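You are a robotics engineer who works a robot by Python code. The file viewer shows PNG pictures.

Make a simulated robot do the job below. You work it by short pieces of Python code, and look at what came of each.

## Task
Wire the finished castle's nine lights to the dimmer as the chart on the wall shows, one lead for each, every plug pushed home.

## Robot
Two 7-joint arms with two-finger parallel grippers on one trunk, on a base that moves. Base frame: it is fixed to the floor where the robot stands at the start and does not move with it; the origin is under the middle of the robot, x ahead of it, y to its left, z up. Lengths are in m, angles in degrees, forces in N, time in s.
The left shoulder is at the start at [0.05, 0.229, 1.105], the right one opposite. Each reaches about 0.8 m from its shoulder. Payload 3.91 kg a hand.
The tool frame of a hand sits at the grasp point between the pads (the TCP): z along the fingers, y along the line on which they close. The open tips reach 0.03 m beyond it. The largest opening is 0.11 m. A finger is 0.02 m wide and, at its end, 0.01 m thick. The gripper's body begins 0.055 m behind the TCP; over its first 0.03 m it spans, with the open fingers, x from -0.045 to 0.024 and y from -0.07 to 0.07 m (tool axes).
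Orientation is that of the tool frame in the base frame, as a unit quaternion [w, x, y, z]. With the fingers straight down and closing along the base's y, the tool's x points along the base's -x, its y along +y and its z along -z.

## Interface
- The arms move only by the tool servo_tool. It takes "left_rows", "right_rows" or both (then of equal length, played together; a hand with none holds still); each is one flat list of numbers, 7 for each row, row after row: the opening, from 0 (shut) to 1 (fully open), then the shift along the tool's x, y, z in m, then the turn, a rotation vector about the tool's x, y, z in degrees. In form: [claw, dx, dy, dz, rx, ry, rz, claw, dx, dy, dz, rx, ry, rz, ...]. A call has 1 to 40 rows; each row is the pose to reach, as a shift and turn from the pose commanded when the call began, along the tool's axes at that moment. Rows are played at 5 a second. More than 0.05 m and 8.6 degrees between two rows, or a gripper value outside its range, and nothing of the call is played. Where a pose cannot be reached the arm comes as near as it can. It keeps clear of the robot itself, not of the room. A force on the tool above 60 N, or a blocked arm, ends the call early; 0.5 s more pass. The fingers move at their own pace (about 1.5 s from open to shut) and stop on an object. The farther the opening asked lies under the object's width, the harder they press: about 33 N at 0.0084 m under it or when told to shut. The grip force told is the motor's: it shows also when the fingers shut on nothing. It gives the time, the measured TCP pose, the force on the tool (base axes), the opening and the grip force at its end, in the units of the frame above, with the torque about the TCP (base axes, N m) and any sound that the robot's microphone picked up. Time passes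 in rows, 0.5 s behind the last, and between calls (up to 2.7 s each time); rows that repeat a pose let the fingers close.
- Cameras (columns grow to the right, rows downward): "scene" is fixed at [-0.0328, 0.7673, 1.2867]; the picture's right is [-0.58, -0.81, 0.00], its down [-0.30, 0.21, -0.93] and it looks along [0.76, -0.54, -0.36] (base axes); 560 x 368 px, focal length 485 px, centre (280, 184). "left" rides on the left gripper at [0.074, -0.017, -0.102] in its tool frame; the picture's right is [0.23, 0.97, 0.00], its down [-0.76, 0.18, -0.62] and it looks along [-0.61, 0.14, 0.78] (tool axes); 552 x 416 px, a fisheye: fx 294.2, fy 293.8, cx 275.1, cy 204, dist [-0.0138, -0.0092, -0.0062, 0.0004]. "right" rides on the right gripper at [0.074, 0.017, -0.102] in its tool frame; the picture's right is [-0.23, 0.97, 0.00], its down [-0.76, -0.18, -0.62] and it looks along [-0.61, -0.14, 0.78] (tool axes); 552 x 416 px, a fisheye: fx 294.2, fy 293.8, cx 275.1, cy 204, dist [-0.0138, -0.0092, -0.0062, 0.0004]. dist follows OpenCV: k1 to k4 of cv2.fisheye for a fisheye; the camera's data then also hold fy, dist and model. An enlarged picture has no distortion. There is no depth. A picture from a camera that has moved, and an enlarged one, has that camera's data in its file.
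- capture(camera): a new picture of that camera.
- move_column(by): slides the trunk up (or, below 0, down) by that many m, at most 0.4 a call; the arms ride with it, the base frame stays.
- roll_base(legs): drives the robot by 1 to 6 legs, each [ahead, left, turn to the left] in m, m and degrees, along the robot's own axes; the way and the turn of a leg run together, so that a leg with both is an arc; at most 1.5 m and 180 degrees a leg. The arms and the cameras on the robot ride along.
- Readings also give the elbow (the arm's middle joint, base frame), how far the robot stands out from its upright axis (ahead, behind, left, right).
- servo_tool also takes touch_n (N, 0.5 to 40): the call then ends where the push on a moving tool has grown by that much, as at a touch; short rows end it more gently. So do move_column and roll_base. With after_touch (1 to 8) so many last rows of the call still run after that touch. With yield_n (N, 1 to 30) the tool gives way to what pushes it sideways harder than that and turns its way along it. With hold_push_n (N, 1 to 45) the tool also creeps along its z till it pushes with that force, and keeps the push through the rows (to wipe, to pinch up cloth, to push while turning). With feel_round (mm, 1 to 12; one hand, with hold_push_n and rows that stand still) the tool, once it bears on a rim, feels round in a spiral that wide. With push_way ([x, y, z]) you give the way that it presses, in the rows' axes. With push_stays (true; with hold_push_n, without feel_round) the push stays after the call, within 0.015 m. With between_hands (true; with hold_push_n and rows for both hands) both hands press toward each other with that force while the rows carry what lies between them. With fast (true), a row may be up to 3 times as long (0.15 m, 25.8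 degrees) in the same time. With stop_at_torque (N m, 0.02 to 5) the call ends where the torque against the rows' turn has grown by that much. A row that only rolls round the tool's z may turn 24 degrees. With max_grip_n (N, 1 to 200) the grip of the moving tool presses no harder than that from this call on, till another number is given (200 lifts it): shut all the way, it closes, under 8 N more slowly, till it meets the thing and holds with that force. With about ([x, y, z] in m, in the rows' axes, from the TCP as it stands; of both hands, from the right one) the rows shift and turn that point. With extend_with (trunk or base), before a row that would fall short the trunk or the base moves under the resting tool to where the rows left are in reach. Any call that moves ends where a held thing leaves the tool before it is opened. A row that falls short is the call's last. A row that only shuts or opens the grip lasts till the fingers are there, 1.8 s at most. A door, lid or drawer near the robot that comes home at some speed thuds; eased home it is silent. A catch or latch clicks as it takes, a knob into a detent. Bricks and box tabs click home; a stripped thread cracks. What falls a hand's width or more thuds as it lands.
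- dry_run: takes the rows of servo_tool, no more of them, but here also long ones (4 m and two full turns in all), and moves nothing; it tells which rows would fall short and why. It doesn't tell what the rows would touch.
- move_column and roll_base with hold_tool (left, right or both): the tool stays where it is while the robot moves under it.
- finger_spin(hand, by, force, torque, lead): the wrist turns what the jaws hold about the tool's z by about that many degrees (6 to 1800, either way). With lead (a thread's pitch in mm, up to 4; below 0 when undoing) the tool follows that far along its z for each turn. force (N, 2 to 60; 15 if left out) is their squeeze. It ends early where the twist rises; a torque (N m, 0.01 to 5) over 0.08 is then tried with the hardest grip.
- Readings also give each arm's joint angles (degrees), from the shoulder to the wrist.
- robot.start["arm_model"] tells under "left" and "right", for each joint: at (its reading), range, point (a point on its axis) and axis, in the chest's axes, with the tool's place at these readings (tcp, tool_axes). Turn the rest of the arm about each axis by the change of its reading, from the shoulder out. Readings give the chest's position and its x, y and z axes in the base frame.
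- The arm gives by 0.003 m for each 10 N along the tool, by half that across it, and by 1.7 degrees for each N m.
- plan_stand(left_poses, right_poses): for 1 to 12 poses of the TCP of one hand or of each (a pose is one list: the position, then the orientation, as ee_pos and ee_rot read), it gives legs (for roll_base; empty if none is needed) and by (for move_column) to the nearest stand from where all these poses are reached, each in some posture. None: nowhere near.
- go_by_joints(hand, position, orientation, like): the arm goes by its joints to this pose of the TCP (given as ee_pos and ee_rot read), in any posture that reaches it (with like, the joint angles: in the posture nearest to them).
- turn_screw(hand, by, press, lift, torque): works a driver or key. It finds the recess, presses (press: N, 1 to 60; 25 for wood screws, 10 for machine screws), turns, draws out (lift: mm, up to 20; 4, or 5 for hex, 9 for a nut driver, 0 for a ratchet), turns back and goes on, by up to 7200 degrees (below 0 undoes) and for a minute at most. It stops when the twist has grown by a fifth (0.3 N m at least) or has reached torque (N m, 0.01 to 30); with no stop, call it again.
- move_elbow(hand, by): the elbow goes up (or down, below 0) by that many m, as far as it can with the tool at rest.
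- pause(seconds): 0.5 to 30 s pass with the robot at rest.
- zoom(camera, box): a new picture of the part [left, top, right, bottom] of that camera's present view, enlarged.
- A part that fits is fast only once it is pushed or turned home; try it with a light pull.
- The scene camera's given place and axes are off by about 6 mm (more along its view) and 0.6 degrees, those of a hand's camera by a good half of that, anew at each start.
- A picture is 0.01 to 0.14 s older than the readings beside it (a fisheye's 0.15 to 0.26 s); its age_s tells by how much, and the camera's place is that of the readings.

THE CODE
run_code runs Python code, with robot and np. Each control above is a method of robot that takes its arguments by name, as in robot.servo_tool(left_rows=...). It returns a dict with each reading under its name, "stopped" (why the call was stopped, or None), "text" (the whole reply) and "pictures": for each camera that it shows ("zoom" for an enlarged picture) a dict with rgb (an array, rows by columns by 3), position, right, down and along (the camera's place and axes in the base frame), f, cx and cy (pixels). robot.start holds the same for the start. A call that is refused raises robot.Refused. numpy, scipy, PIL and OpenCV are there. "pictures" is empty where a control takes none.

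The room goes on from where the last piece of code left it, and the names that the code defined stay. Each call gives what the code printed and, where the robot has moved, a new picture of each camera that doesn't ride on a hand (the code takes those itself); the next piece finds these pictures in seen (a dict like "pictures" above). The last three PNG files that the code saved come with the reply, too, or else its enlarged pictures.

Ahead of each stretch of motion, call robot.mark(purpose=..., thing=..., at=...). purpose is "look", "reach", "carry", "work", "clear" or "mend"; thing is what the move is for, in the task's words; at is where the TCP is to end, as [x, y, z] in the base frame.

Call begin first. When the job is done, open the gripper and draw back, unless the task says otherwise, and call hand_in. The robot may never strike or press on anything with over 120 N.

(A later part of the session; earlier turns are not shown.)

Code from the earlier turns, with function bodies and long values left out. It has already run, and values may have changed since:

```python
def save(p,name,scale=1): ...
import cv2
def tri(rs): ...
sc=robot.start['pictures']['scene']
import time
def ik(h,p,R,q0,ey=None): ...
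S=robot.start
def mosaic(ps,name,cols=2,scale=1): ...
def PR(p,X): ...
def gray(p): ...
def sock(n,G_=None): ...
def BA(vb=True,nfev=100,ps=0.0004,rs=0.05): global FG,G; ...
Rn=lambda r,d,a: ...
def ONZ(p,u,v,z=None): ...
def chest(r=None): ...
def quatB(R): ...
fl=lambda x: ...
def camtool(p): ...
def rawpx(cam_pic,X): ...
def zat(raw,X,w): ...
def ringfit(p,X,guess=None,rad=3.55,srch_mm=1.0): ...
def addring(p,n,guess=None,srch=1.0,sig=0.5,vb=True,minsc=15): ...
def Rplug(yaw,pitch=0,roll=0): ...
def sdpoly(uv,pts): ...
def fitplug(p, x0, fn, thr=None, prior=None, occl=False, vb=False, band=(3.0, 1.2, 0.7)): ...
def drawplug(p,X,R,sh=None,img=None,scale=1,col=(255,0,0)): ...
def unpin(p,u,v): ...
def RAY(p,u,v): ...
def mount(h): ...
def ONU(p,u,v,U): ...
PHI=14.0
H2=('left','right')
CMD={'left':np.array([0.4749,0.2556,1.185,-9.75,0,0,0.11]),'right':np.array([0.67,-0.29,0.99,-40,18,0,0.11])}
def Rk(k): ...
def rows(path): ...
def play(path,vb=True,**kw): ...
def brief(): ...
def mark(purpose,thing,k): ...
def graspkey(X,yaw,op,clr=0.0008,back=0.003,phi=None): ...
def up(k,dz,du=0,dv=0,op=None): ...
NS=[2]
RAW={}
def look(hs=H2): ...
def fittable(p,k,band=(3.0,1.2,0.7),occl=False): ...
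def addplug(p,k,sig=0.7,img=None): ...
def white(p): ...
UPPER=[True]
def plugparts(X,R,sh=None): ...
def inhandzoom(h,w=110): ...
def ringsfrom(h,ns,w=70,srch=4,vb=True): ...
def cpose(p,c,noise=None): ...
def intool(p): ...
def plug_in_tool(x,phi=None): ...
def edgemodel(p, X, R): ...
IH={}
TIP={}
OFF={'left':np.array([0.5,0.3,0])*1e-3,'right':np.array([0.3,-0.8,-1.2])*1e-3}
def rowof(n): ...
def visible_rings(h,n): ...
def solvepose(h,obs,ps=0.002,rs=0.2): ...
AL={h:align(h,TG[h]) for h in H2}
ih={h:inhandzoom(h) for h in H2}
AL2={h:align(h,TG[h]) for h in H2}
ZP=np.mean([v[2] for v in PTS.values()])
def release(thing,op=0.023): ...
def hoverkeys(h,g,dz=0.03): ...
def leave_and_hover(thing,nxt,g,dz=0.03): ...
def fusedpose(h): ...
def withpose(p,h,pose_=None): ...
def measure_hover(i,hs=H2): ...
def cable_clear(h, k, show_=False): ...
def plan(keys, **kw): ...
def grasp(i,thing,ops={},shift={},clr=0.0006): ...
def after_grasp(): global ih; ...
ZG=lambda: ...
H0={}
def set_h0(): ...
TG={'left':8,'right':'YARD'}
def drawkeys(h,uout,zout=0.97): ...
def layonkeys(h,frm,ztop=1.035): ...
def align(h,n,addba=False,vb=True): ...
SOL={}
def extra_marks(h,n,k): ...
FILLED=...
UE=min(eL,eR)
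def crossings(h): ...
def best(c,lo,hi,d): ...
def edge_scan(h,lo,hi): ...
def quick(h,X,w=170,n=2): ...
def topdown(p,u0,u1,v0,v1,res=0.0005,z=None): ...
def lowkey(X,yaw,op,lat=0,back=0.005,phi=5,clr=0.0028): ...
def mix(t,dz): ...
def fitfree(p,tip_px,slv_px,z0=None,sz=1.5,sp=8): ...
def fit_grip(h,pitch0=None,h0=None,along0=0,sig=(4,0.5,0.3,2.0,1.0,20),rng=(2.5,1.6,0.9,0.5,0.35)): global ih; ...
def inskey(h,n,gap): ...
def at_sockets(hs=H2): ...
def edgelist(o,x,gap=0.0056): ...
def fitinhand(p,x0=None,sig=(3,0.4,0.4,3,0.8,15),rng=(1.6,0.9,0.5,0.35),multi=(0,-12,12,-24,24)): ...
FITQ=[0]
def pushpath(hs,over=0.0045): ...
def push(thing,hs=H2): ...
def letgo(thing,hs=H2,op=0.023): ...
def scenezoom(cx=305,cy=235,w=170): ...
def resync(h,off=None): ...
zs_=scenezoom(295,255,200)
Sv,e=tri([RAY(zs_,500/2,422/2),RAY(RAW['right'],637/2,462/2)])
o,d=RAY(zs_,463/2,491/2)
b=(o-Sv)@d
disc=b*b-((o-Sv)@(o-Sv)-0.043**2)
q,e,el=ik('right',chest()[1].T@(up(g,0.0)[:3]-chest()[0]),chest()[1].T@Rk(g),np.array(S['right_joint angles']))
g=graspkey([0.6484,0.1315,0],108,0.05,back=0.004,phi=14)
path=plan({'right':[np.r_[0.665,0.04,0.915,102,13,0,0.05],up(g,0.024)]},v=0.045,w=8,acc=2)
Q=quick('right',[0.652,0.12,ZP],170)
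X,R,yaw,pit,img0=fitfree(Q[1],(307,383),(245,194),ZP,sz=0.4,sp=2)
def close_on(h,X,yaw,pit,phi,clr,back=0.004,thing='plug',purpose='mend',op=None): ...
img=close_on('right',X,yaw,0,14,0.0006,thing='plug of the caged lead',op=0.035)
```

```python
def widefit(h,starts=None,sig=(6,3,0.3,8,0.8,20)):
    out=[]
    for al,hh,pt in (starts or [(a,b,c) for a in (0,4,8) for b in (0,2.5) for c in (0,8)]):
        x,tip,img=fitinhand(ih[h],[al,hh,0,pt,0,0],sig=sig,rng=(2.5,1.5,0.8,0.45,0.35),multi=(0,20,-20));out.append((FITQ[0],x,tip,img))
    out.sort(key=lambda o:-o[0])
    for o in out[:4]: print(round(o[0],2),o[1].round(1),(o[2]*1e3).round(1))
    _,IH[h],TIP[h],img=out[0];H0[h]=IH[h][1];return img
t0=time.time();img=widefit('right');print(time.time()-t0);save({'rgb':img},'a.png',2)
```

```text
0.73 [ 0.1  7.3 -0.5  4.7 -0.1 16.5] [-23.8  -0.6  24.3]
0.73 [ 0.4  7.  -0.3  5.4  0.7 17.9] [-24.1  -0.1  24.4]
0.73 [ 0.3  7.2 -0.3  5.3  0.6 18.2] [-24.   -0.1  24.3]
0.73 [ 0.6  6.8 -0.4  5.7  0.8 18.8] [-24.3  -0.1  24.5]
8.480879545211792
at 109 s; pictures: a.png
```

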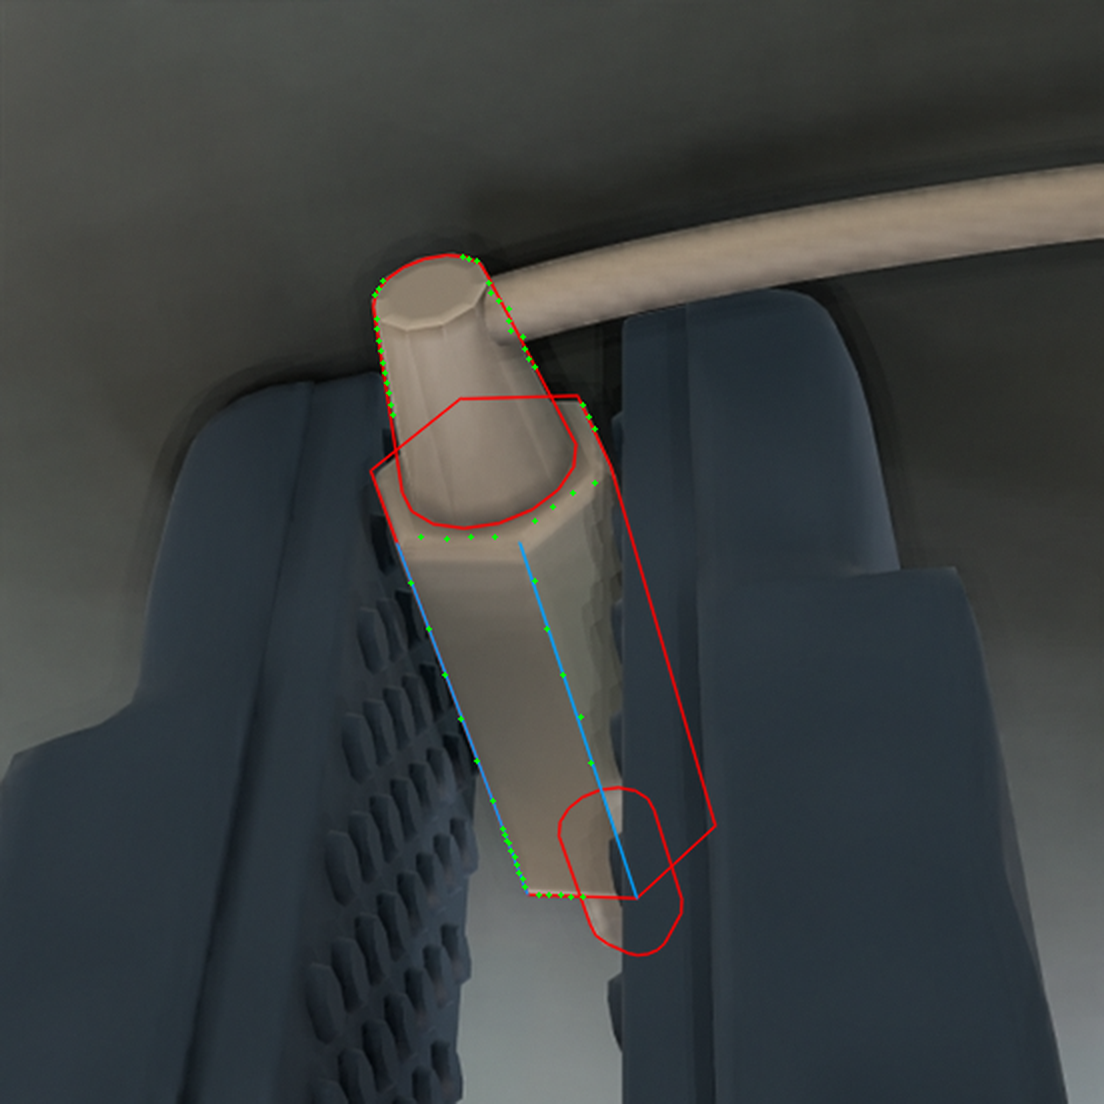

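```python
h='right';TG[h]='CAVE';pre=inskey(h,'CAVE',0.008);c0=CMD[h].copy();print(pre)
mark('carry','lead for channel 2 and CAVE',pre)
tp0=fusedpose(h);uv=PR(sc,tp0[0]+tp0[1]@TIP[h])[0];zs2=scenezoom(uv[0],uv[1],94);ihA=ih[h]
keys=[up(c0,0.04,dv=-0.01),np.r_[0.69,-0.13,0.925,50,pre[4],0,0],np.r_[pre[:3]+[-0.03,0.012,0.025],4,pre[4],0,0],pre];keys[0][3]-=5
play(plan({h:keys},v=0.04,w=8));at_sockets(('right',))
q=dict(zs2);UPPER[0]=False;Xt,Rt=plug_in_tool(IH[h]);im=drawplug(q,tp0[0]+tp0[1]@Xt,tp0[1]@Rt,scale=4);UPPER[0]=True
fing=[PR(q,tp0[0]+tp0[1]@np.array([sx*0.0097,sy*0.006,0.0297]))[0] for sx in(-1,1) for sy in(-1,1)]
for f_ in fing: cv2.circle(im,tuple(((f_+0.5)*4-0.5).astype(int).tolist()),3,(0,255,0),-1)
im0=cv2.resize(q['rgb'],None,fx=4,fy=4,interpolation=cv2.INTER_CUBIC)
mosaic([im[400:1050,820:1420],im0[400:1050,820:1420]],'b.png')
```

```text
[ 0.7898 -0.3294  0.8805  0.      9.262   0.      0.    ]
l [0.5073 0.0514 0.8334] d [ 0.1 -0.3 -0.4] [0. 0. 0.] op 0.0106 gr 32.6 F [-0.1  0.3  0.5] elb [0.644 0.27  1.121] q [94, 3, -111, 126, -110, 81, -43]
r [ 0.7902 -0.3297  0.8802] d [ 0.4 -0.4 -0.3] [ 0.1 -0.   0.1] op 0.0104 gr 33.5 F [ 0.2 -0.2  0.2] elb [ 0.461 -0.363  1.049] q [74, 42, -68, 64, 73, -85, 10]
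t 112.8 stopped None chest z 1.1072 ["right joints allow a turn about the tool's z of: [160.0, -180.0]"]
r34 cam-cmd [ 1.3 -1.1 -1.4] [ 0.12 -0.24 -0.01] read-cam in tool [ 0.7  0.7 -1.3]
right CAVE marks 4 maxres 0.7 tip-socket mm [-7.49  0.69 -0.6 ] axis yaw/pitch [-0.2  0.1] inhand [-0.1  7.4 -0.5  4.9 -0.1 13.8] OFF [ 0.5  0.4 -2. ] vs readings [-0.4  1.1 -0.8]
at 114 s; pictures: scene, a.png, b.png
```

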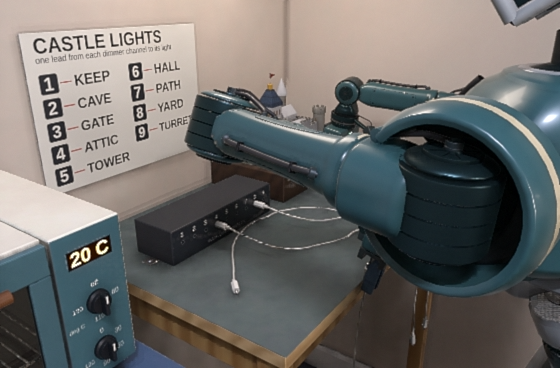

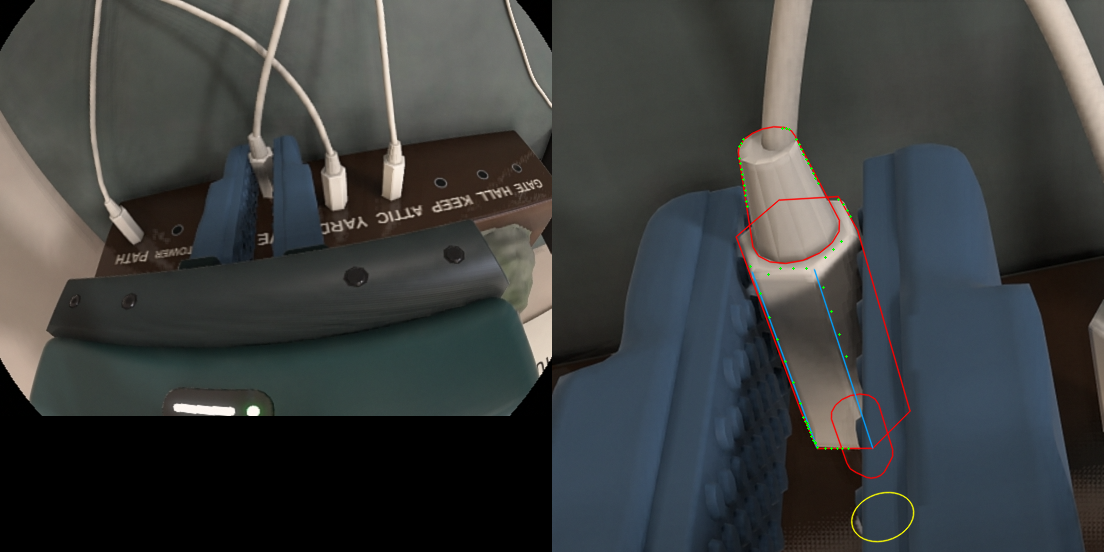

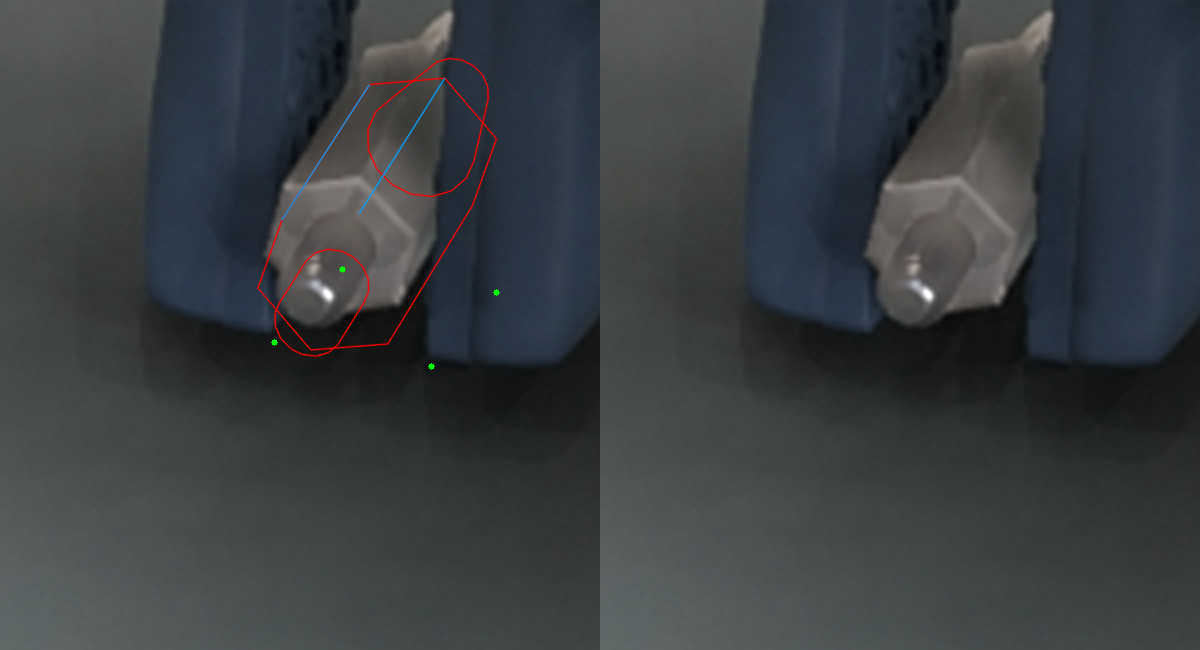

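```python
def shift_along_ray(h,mm):
    o=mount(h)[0];r_=(o-TIP[h]);r_/=np.linalg.norm(r_);TIP[h]=TIP[h]+r_*mm*1e-3
    p,R=SOL[h];d=p+R@TIP[h]-sock(TG[h]);AL[h]=(d,)+tuple(AL[h][1:]);print(d*1e3)
shift_along_ray('right',2.1);H0['right']=8.7
def push(thing,hs=H2,over=0.0055):
    pp=pushpath(hs,over);mark('work',thing,pp[hs[-1]][-1])
    r=play(pp,touch_n=25)
    heard=' '.join(l for l in r['text'].split('\n') if 'heard' in l)
    look(hs);ok=r['stopped'] is None and heard.count('snap')>=len(hs)
    for h in hs:
        ih[h]=inhandzoom(h);AL2[h]=align(h,TG[h]);d=AL2[h][0];dep=d[0]+1.15*d[2];print(h,'depth mm',round(dep*1e3,1));ok&=dep>0.0086
    mosaic([RAW[h]['rgb'] for h in hs]+[AL2[h][2] for h in hs],'a.png')
    print('home' if ok else 'NOT CONFIRMED')
    if ok: FILLED.update(TG[h] for h in hs)
    return ok
ok=push('plug into CAVE',('right',))
```

```text
[-8.999   0.9798  0.8317]
l [0.5055 0.0508 0.8338] d [-1.6 -0.9  0. ] [0. 0. 0.] op 0.0106 gr 32.8 F [-0.2 -0.2  0. ] elb [0.644 0.27  1.121] q [94, 3, -111, 126, -110, 81, -43]
r [ 0.8088 -0.3309  0.8788] d [-4.5 -0.5 -0.9] [ 0.2 -0.8  0.2] op 0.0104 gr 32.9 F [-14.1   2.2  -0.5] elb [ 0.48  -0.339  1.051] q [76, 37, -69, 55, 73, -86, 5]
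t 115.3 stopped None chest z 1.107 ["right joints allow a turn about the tool's z of: [170.0, -170.0]", 'heard: snap']
r35 cam-cmd [-4.9  0.6 -2.3] [ 0.3  -0.94  0.16] read-cam in tool [-0.6 -1.1 -1.4]
right CAVE marks 4 maxres 0.4 tip-socket mm [ 9.74 -0.03 -0.73] axis yaw/pitch [ 0.4 -2.1] inhand [-1.2  8.6 -0.1  3.2  0.1 16.9] OFF [-4.6 -0.1 -1.7] vs readings [ 0.1 -0.2  0.3]
right depth mm 8.9
home
at 116 s; pictures: scene, a.png
```

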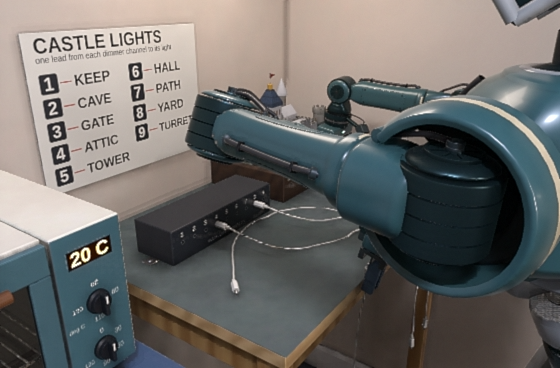

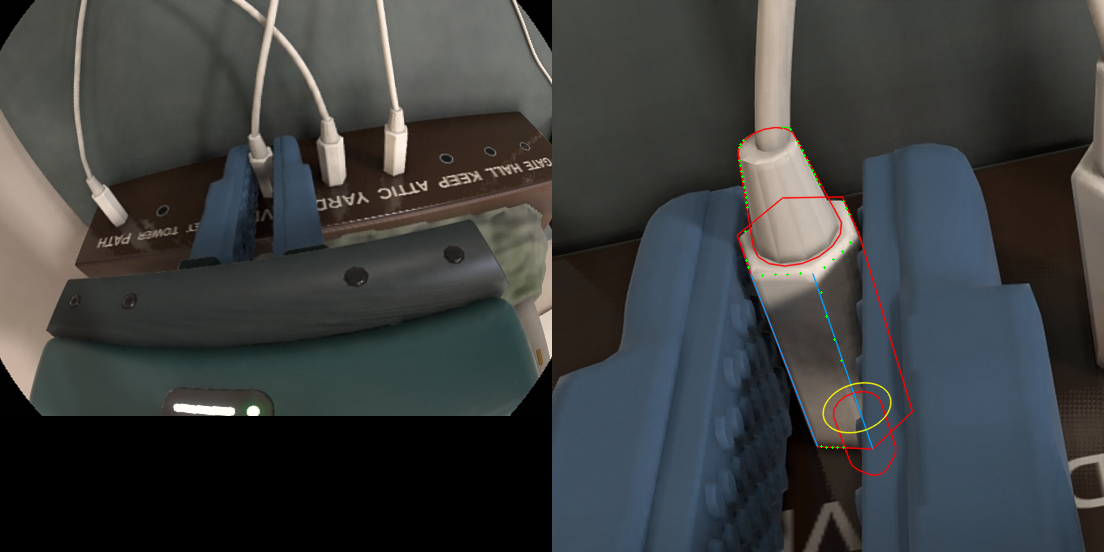

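```python
letgo('plug in CAVE',('right',))
cl,cr_=CMD['left'].copy(),CMD['right'].copy()
kl=[up(cl,0.055),np.r_[0.62,0.15,0.905,18,PHI,0,0],np.r_[0.71,0.21,0.895,30,PHI,0,0]]
kr=[up(cr_,0.035,du=-0.01),np.r_[0.62,-0.16,0.92,0,PHI,0,0.10],np.r_[UE-0.022,0.06,0.885,0,PHI,0,0.10]]
mark('mend','cable of the crookedly held lead',kr[-1])
path=plan({'left':kl,'right':kr},v=0.042)
print(robot.dry_run(**rows(path))['text'])
play(path);NS[0]+=1
c=crossings('right');print(c);look(('left',))
mosaic([RAW['left'],RAW['right']],'a.png',1,1)
```

```text
every row is in reach
l [0.7104 0.2116 0.8946] d [ 0.4  1.6 -0.4] [ 0.1 -0.1 -0.1] op 0.0106 gr 33.5 F [ 0.2 -1.1 -0.1] elb [0.607 0.472 1.151] q [101, 42, -109, 116, -100, 81, -66]
r [0.5083 0.0597 0.8847] d [ 0.6 -0.3 -0.3] [ 0.1 -0.  -0. ] op 0.1001 gr 0.0 F [-0.7  0.1 -0.8] elb [ 0.549 -0.227  1.051] q [79, 13, -92, 133, 66, -99, 109]
t 120.7 stopped None chest z 1.1086 ["left joints allow a turn about the tool's z of: [100.0, -240.0]", "right joints allow a turn about the tool's z of: [70.0, -290.0]"]
[0.1565000000000002]
l37 cam-cmd [0.6 0.2 0.4] [-0.03 -0.17  0.01] read-cam in tool [-0.3  1.3  0.9]
at 121 s; pictures: scene, a.png
```

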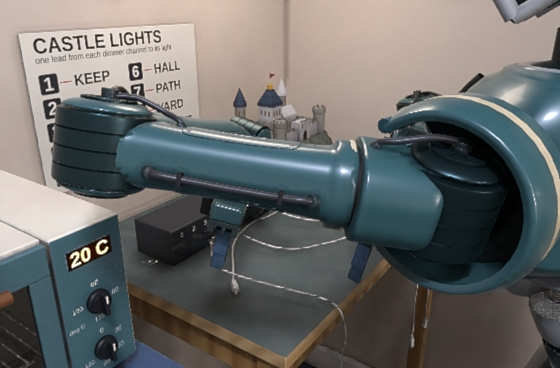

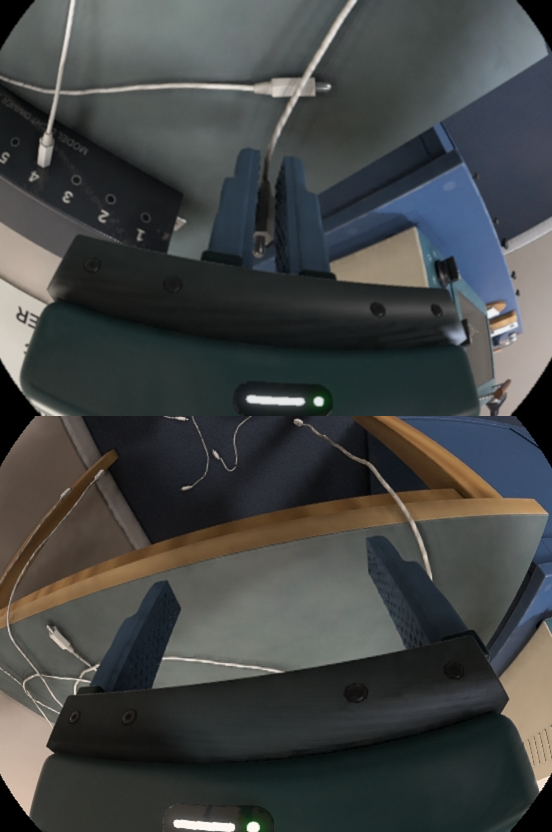

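```python
cl,cr_=CMD['left'].copy(),CMD['right'].copy()
r1_=up(cr_,0,dv=0.085);r2_=up(r1_,-0.054);l1_=np.r_[0.755,0.222,0.90,20,PHI,0,0]
mark('mend','cable of the crookedly held lead',r2_)
path=plan({'left':[(cl+l1_)/2,l1_],'right':[r1_,r2_]},v=0.04,acc=2)
path['left']=np.vstack([path['left'],l1_]);path['right']=np.vstack([path['right'],up(r2_,0,op=0)])
t=robot.dry_run(**rows(path))['text'];print(t)
if t.startswith('every'):
    play(path)
    if 0.0004<S['right_opening']<0.003:
        l3_=np.r_[0.648,0.098,0.8532,18,PHI,0,0];r3_=np.r_[0.495,-0.05,0.865,0,PHI,0,0]
        mark('mend','plug of the crookedly held lead',l3_)
        path=plan({'left':[np.r_[0.735,0.205,0.925,20,PHI,0,0],np.r_[0.66,0.11,0.90,18,PHI,0,0],l3_],'right':[up(r2_,0.05,dv=-0.03,op=0),up(r3_,0.025,dv=0.02),r3_]},v=0.04)
        path['left']=np.vstack([path['left'],up(l3_,0,op=0.017)]);path['right']=np.vstack([path['right'],r3_])
        play(path)
Q=quick('left',CMD['left'][:3]+[0.02,0,-0.027],170)
mosaic(Q+[RAW['left']],'a.png');zs_=scenezoom(285,265,130);save(zs_,'b.png',2)
```

```text
right hand would fall short: row 2, 3, 4, 5, 6 (row 2: the arm would meet the robot's body; short by 0.015 m and 0.0 degrees; another posture of the arm reaches the last pose; with extend_with the robot looks for a place from which the rows are in reach)
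l38 cam-cmd [0.5 0.3 0.4] [-0.03 -0.18  0.01] read-cam in tool [-0.3  1.2  0.9]
at 122 s; pictures: scene, a.png, b.png
```

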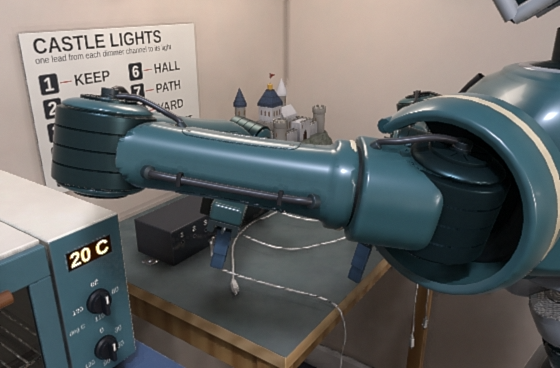

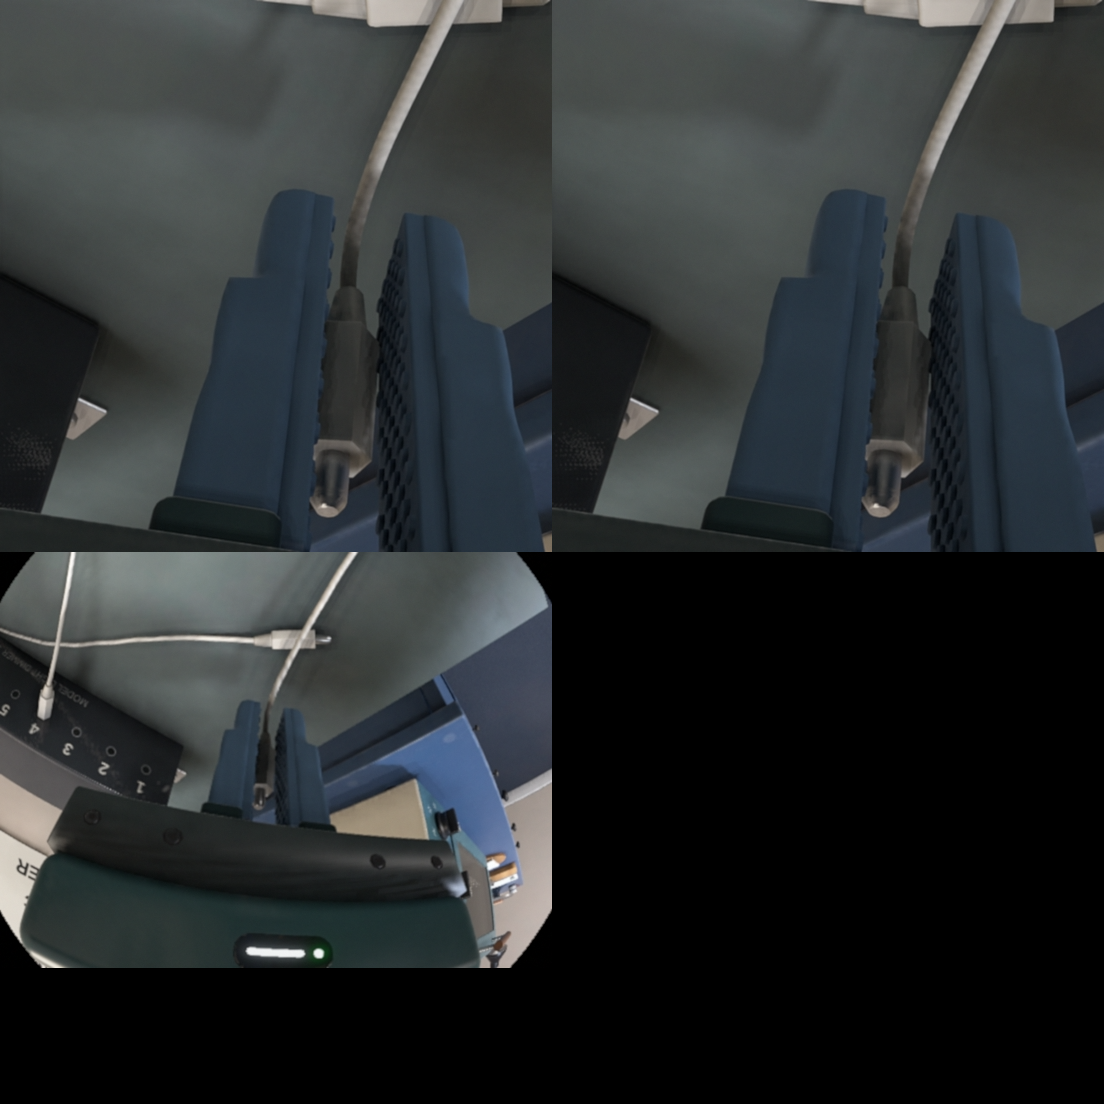

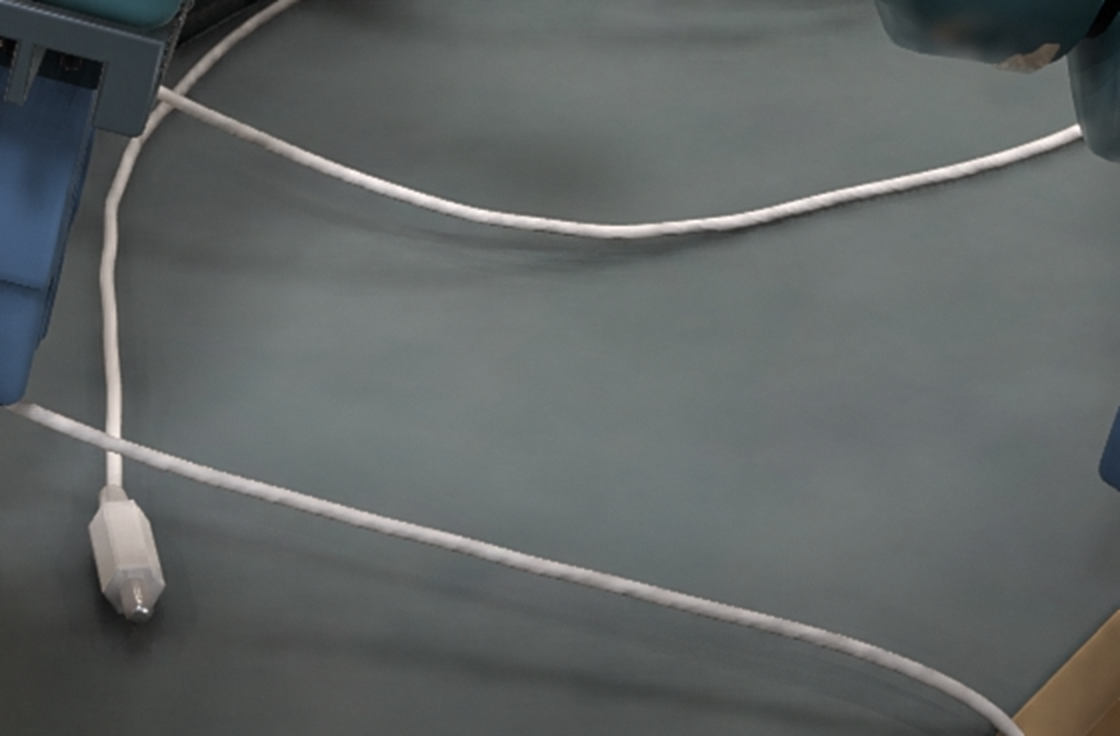

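```python
l1_=np.r_[0.755,0.03,0.918,0,PHI,0,0]
mark('mend','cable of the crookedly held lead',l1_)
play(plan({'left':[np.r_[0.735,0.15,0.92,18,PHI,0,0],l1_]},v=0.04,acc=2));NS[0]+=1
c=crossings('right');print(c);pr0=RAW['right']
c=[x for x in c if 0.0<x<0.104]
if c:
    k=CMD['right'].copy();k[1]=min(0.06,c[0]);
    mark('mend','cable of the crookedly held lead',up(k,-0.054))
    play({'right':np.array([up(k,-0.027),up(k,-0.054),up(k,-0.054,op=0)])})
look();mosaic([pr0,RAW['right'],RAW['left']],'a.png')
```

```text
l [0.7532 0.0298 0.9179] d [-1.8 -0.2 -0.1] [0.2 0.1 0.1] op 0.0106 gr 33.2 F [-0.6  0.9  0.3] elb [0.646 0.317 1.149] q [99, 13, -103, 86, -95, 78, -95]
r [0.5083 0.0595 0.8849] d [ 0.7 -0.5 -0.1] [ 0.1 -0.1 -0. ] op 0.1001 gr 0.1 F [-0.1  0.4 -0.3] elb [ 0.549 -0.232  1.053] q [79, 13, -92, 133, 66, -99, 109]
t 123.4 stopped None chest z 1.1097 ["left joints allow a turn about the tool's z of: [70.0, -270.0]"]
[]
l40 cam-cmd [-1.7 -0.8  1.5] [ 0.24 -0.04  0.15] read-cam in tool [0.5 0.6 1.5]
r40 cam-cmd [ 1.4 -2.9 -1.2] [ 0.3  -0.05  0.12] read-cam in tool [ 0.5  2.5 -1.2]
at 124 s; pictures: scene, a.png
```

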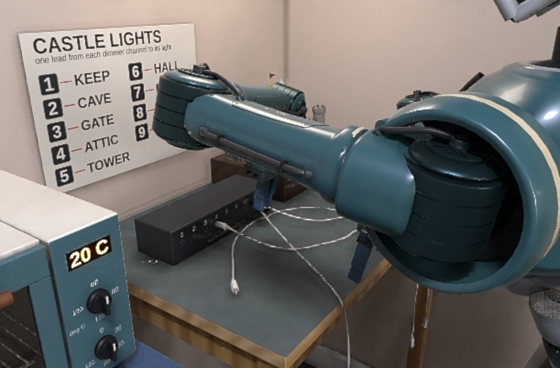

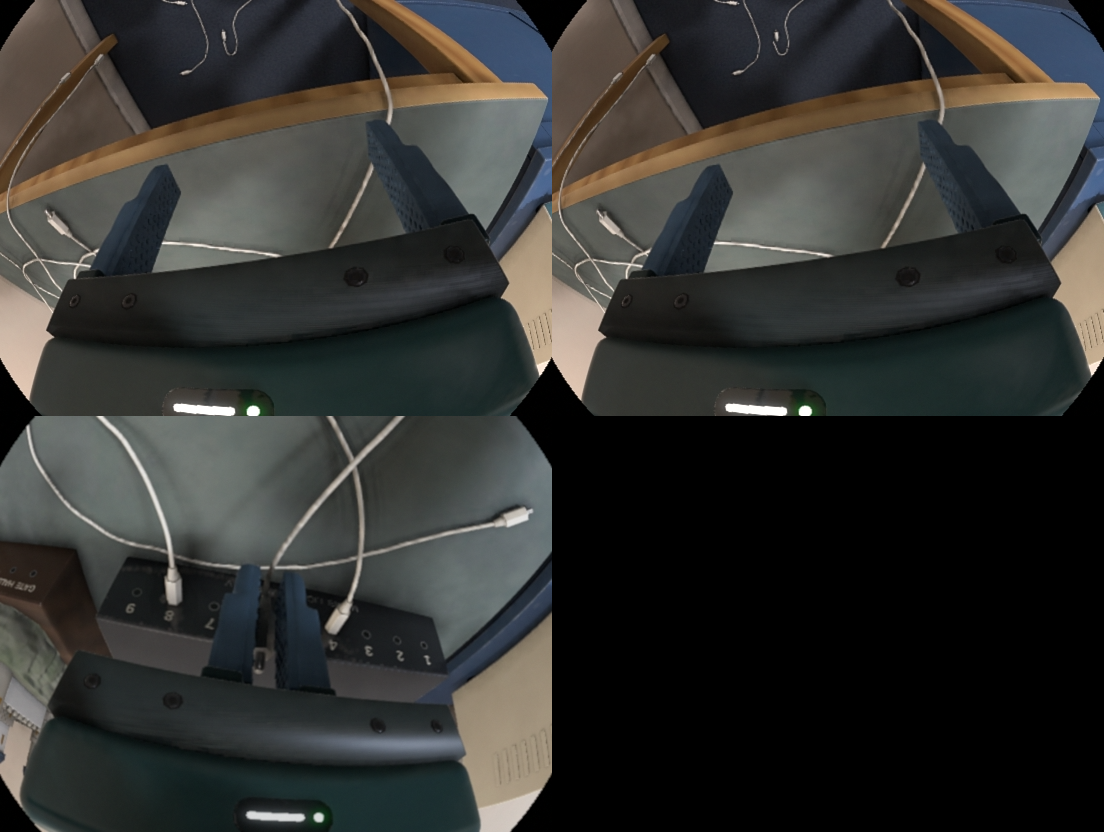

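```python
cr_=CMD['right'].copy();r2_=np.r_[0.572,0.105,0.8545,-20,PHI,0,0.10]
mark('mend','cable of the crookedly held lead',r2_)
r1_=up(r2_,0.04);path=plan({'right':[r1_,r2_]},v=0.035,acc=2);path['right']=np.vstack([path['right'],up(r2_,0,op=0)])
t=robot.dry_run(**rows(path))['text'];print(t)
if t.startswith('every'):
    play(path)
    if 0.0004<S['right_opening']<0.003:
        l3_=np.r_[0.655,0.105,0.8532,0,PHI,0,0];r3_=np.r_[0.525,-0.052,0.868,0,PHI,0,0]
        mark('mend','plug of the crookedly held lead',l3_)
        path=plan({'left':[np.r_[0.75,0.045,0.915,0,PHI,0,0],np.r_[0.70,0.095,0.895,0,PHI,0,0],l3_],'right':[np.r_[0.555,0.05,0.878,-10,PHI,0,0],np.r_[0.535,-0.035,0.878,0,PHI,0,0],r3_]},v=0.035)
        path['left']=np.vstack([path['left'],up(l3_,0,op=0.017)]);path['right']=np.vstack([path['right'],r3_])
        t=robot.dry_run(**rows(path))['text'];print(t)
        if t.startswith('every'): play(path)
Q=quick('left',CMD['left'][:3]+[0.02,0,-0.027],170)
mosaic(Q+[RAW['left']],'a.png');zs_=scenezoom(285,265,130);save(zs_,'b.png',2)
```

```text
every row is in reach
l [0.7534 0.0297 0.918 ] d [-1.6 -0.3  0. ] [0.3 0.  0.2] op 0.0106 gr 32.6 F [-0.2 -0.  -0.2] elb [0.646 0.317 1.149] q [99, 13, -103, 86, -95, 78, -95]
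r [0.572  0.1049 0.8552] d [-0.  -0.1  0.7] [0.  0.1 0.2] op 0.0012 gr 33.5 F [ 0.1  0.5 -0.7] elb [ 0.562 -0.178  1.052] q [79, 3, -96, 112, 65, -95, 120]
t 126.5 stopped None chest z 1.1099 ["right joints allow a turn about the tool's z of: [60.0, -300.0]"]
every row is in reach
l [0.6552 0.1042 0.8542] d [ 0.2 -0.8  1. ] [-0.3  0.1  0.1] op 0.0166 gr 0.0 F [ 0.4 -0.1 -0.1] elb [0.642 0.386 1.134] q [96, 25, -111, 116, -108, 74, -75]
r [ 0.5246 -0.0529  0.87  ] d [-0.4 -0.9  2. ] [-0.   0.1 -0. ] op 0.0013 gr 33.2 F [0.3 0.4 0.3] elb [ 0.475 -0.356  1.075] q [83, 40, -99, 142, 62, -87, 94]
t 129.1 stopped None chest z 1.1127 ["left joints allow a turn about the tool's z of: [100.0, -270.0]", "right joints allow a turn about the tool's z of: [90.0, -290.0]"]
l41 cam-cmd [-0.5  0.5  0.3] [-0.3   0.14  0.21] read-cam in tool [-0.9 -1.3 -0.5]
at 130 s; pictures: scene, a.png, b.png
```

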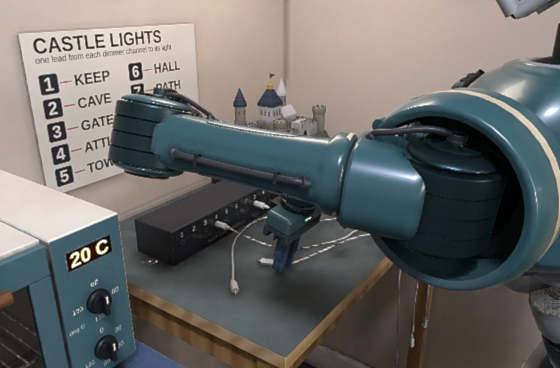

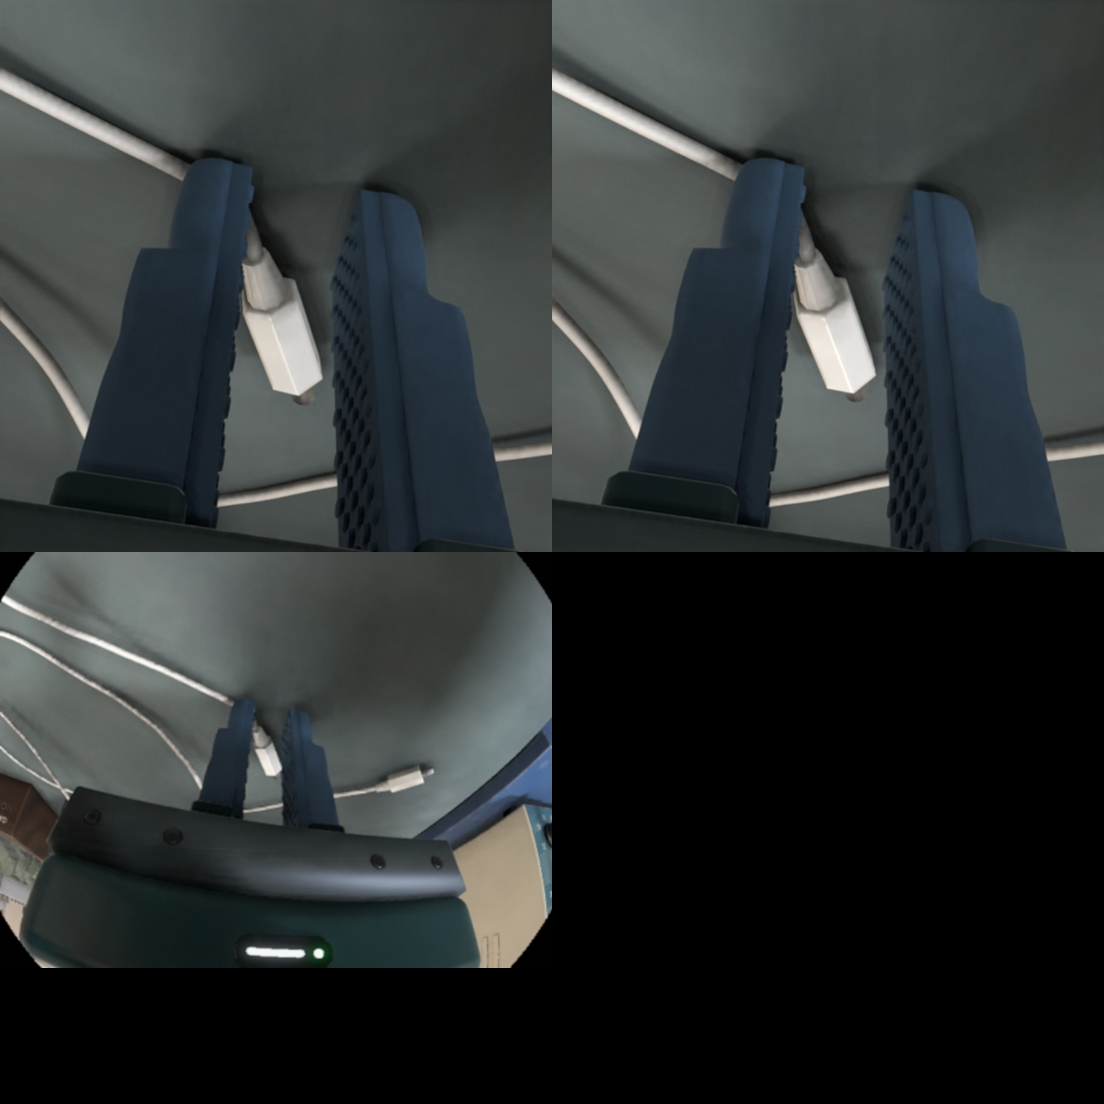

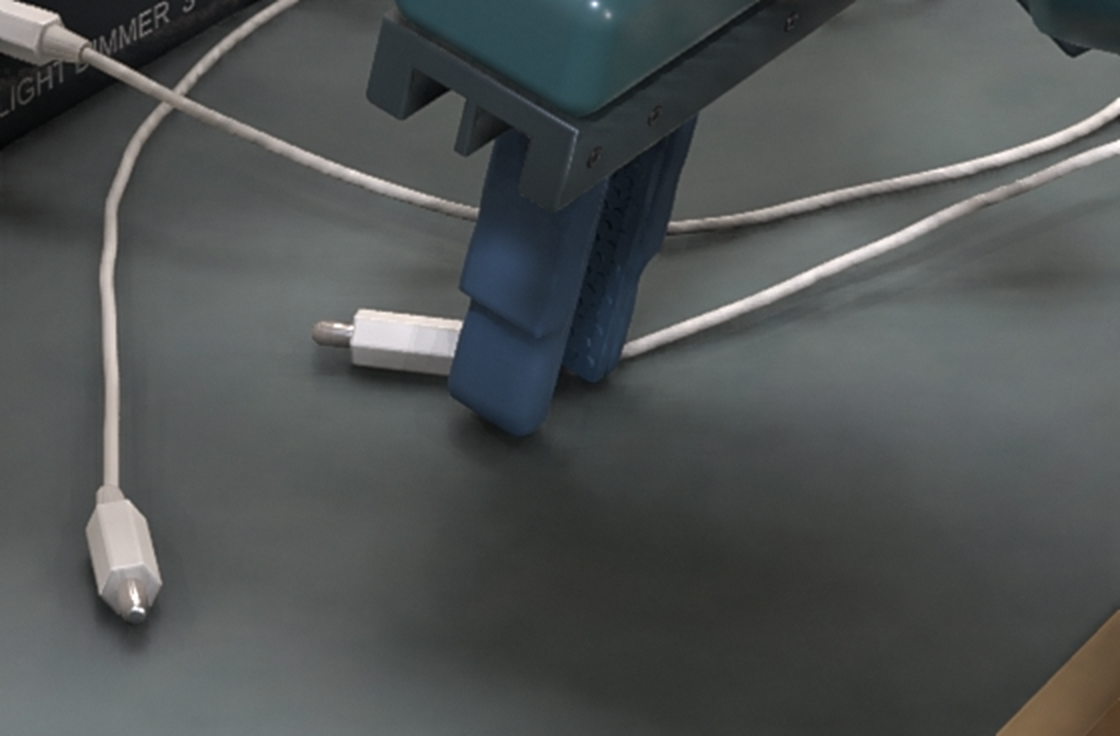

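```python
X,R,yaw,pit,img0=fitfree(Q[1],(306,398),(254,258),ZP,sz=0.6,sp=3)
g=graspkey(X,yaw,0.04,back=0.004)
mark('mend','plug of the crookedly held lead',g)
c0=CMD['left'].copy()
path=plan({'left':[up(c0,0.016,op=0.04),up(g,0.018)]},v=0.03,w=8.3,acc=1)
t=robot.dry_run(**rows(path))['text'];print(t)
if t.startswith('every'): play(path)
Q=quick('left',X-0.012*R[:,0],150)
mosaic(Q+[img0,RAW['left']],'a.png')
```

```text
shoulder [0.7056 0.114  0.8228] yaw 21.8 pitch -9.9 roll -44 dz -0.6 err 0.31
every row is in reach
l [0.6862 0.1068 0.8715] d [0.1 0.6 1. ] [ 0.1 -0.1 -0. ] op 0.0393 gr 0.0 F [ 0.4 -0.8  0.4] elb [0.643 0.38  1.139] q [96, 24, -108, 109, -102, 80, -62]
r [ 0.5248 -0.0529  0.8701] d [-0.2 -0.9  2.1] [-0.   0.1 -0. ] op 0.0013 gr 33.0 F [-0.  -1.2  0.4] elb [ 0.475 -0.356  1.075] q [83, 40, -99, 142, 62, -87, 94]
t 131.6 stopped None chest z 1.1127 ["left joints allow a turn about the tool's z of: [110.0, -250.0]"]
l42 cam-cmd [0.5 0.1 1.7] [-0.01 -0.14 -0.01] read-cam in tool [0.3 0.6 0.6]
at 132 s; pictures: scene, a.png
```

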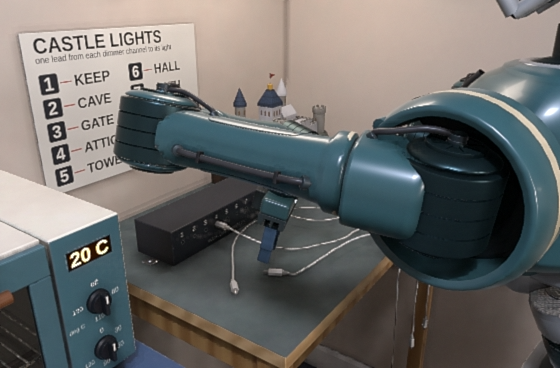

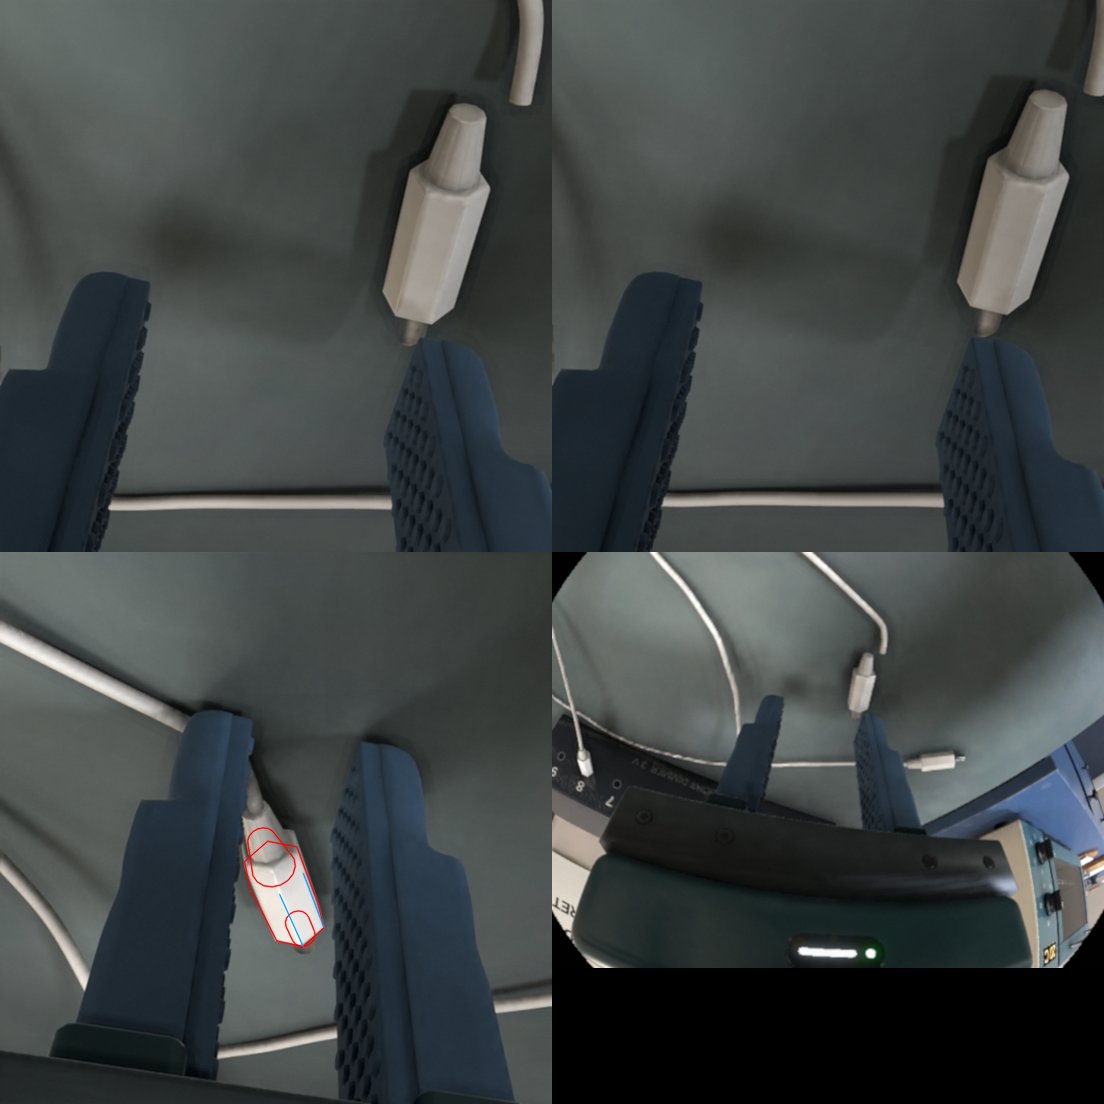

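```python
s0,t0_=ONZ(Q[0],467,114),ONZ(Q[0],411,341);s1,t1_=ONZ(Q[1],496,100),ONZ(Q[1],433,333);ce=ONZ(Q[1],542,95)
print(s0,s1,ce,t0_,t1_);ax=(t1_-s1);yaw=np.degrees(np.arctan2(ax[1],ax[0]));vel=(ce-s1)/0.21;print(yaw,vel)
y2=yaw+14;body=(s1+t1_)/2+vel*0.85;X=body+0.012*np.array([np.cos(np.radians(y2)),np.sin(np.radians(y2)),0]);print(X)
g=graspkey(X,y2,0.09,back=0.006,clr=0.001);g[:3]-=OFF['left']
mark('mend','plug of the crookedly held lead',g)
c0=CMD['left'].copy();m=(c0+g)/2;m[2]=c0[2]+0.003;m[6]=0.09
play({'left':np.array([m,up(g,0.016),g])},fast=True)
Q=quick('left',g[:3]-[0,0,0.028],240)
mosaic(Q+[RAW['left']],'a.png')
```

```text
[0.651  0.112  0.8254] [0.6471 0.1137 0.8254] [0.6429 0.1182 0.8254] [0.6887 0.1333 0.8254] [0.685  0.1351 0.8254]
29.449596252480323 [-0.0199  0.0212  0.    ]
[0.6578 0.1507 0.8254]
l [0.6404 0.1343 0.8533] d [-0.4 -0.2  0.8] [ 0.1  0.  -0. ] op 0.0901 gr 0.0 F [0.1 0.3 0.1] elb [0.645 0.389 1.126] q [94, 25, -109, 116, -103, 84, -34]
r [ 0.5247 -0.053   0.8701] d [-0.3 -1.   2.1] [-0.   0.1 -0. ] op 0.0013 gr 32.9 F [ 0.9 -0.4  0.1] elb [ 0.475 -0.356  1.075] q [83, 40, -99, 142, 62, -87, 94]
t 132.9 stopped None chest z 1.1128 ["left joints allow a turn about the tool's z of: [140.0, -220.0]"]
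l43 cam-cmd [ 0.3 -0.6  0.2] [-0.1  -0.06 -0.18] read-cam in tool [ 0.1  0.7 -0.7]
at 133 s; pictures: scene, a.png
```

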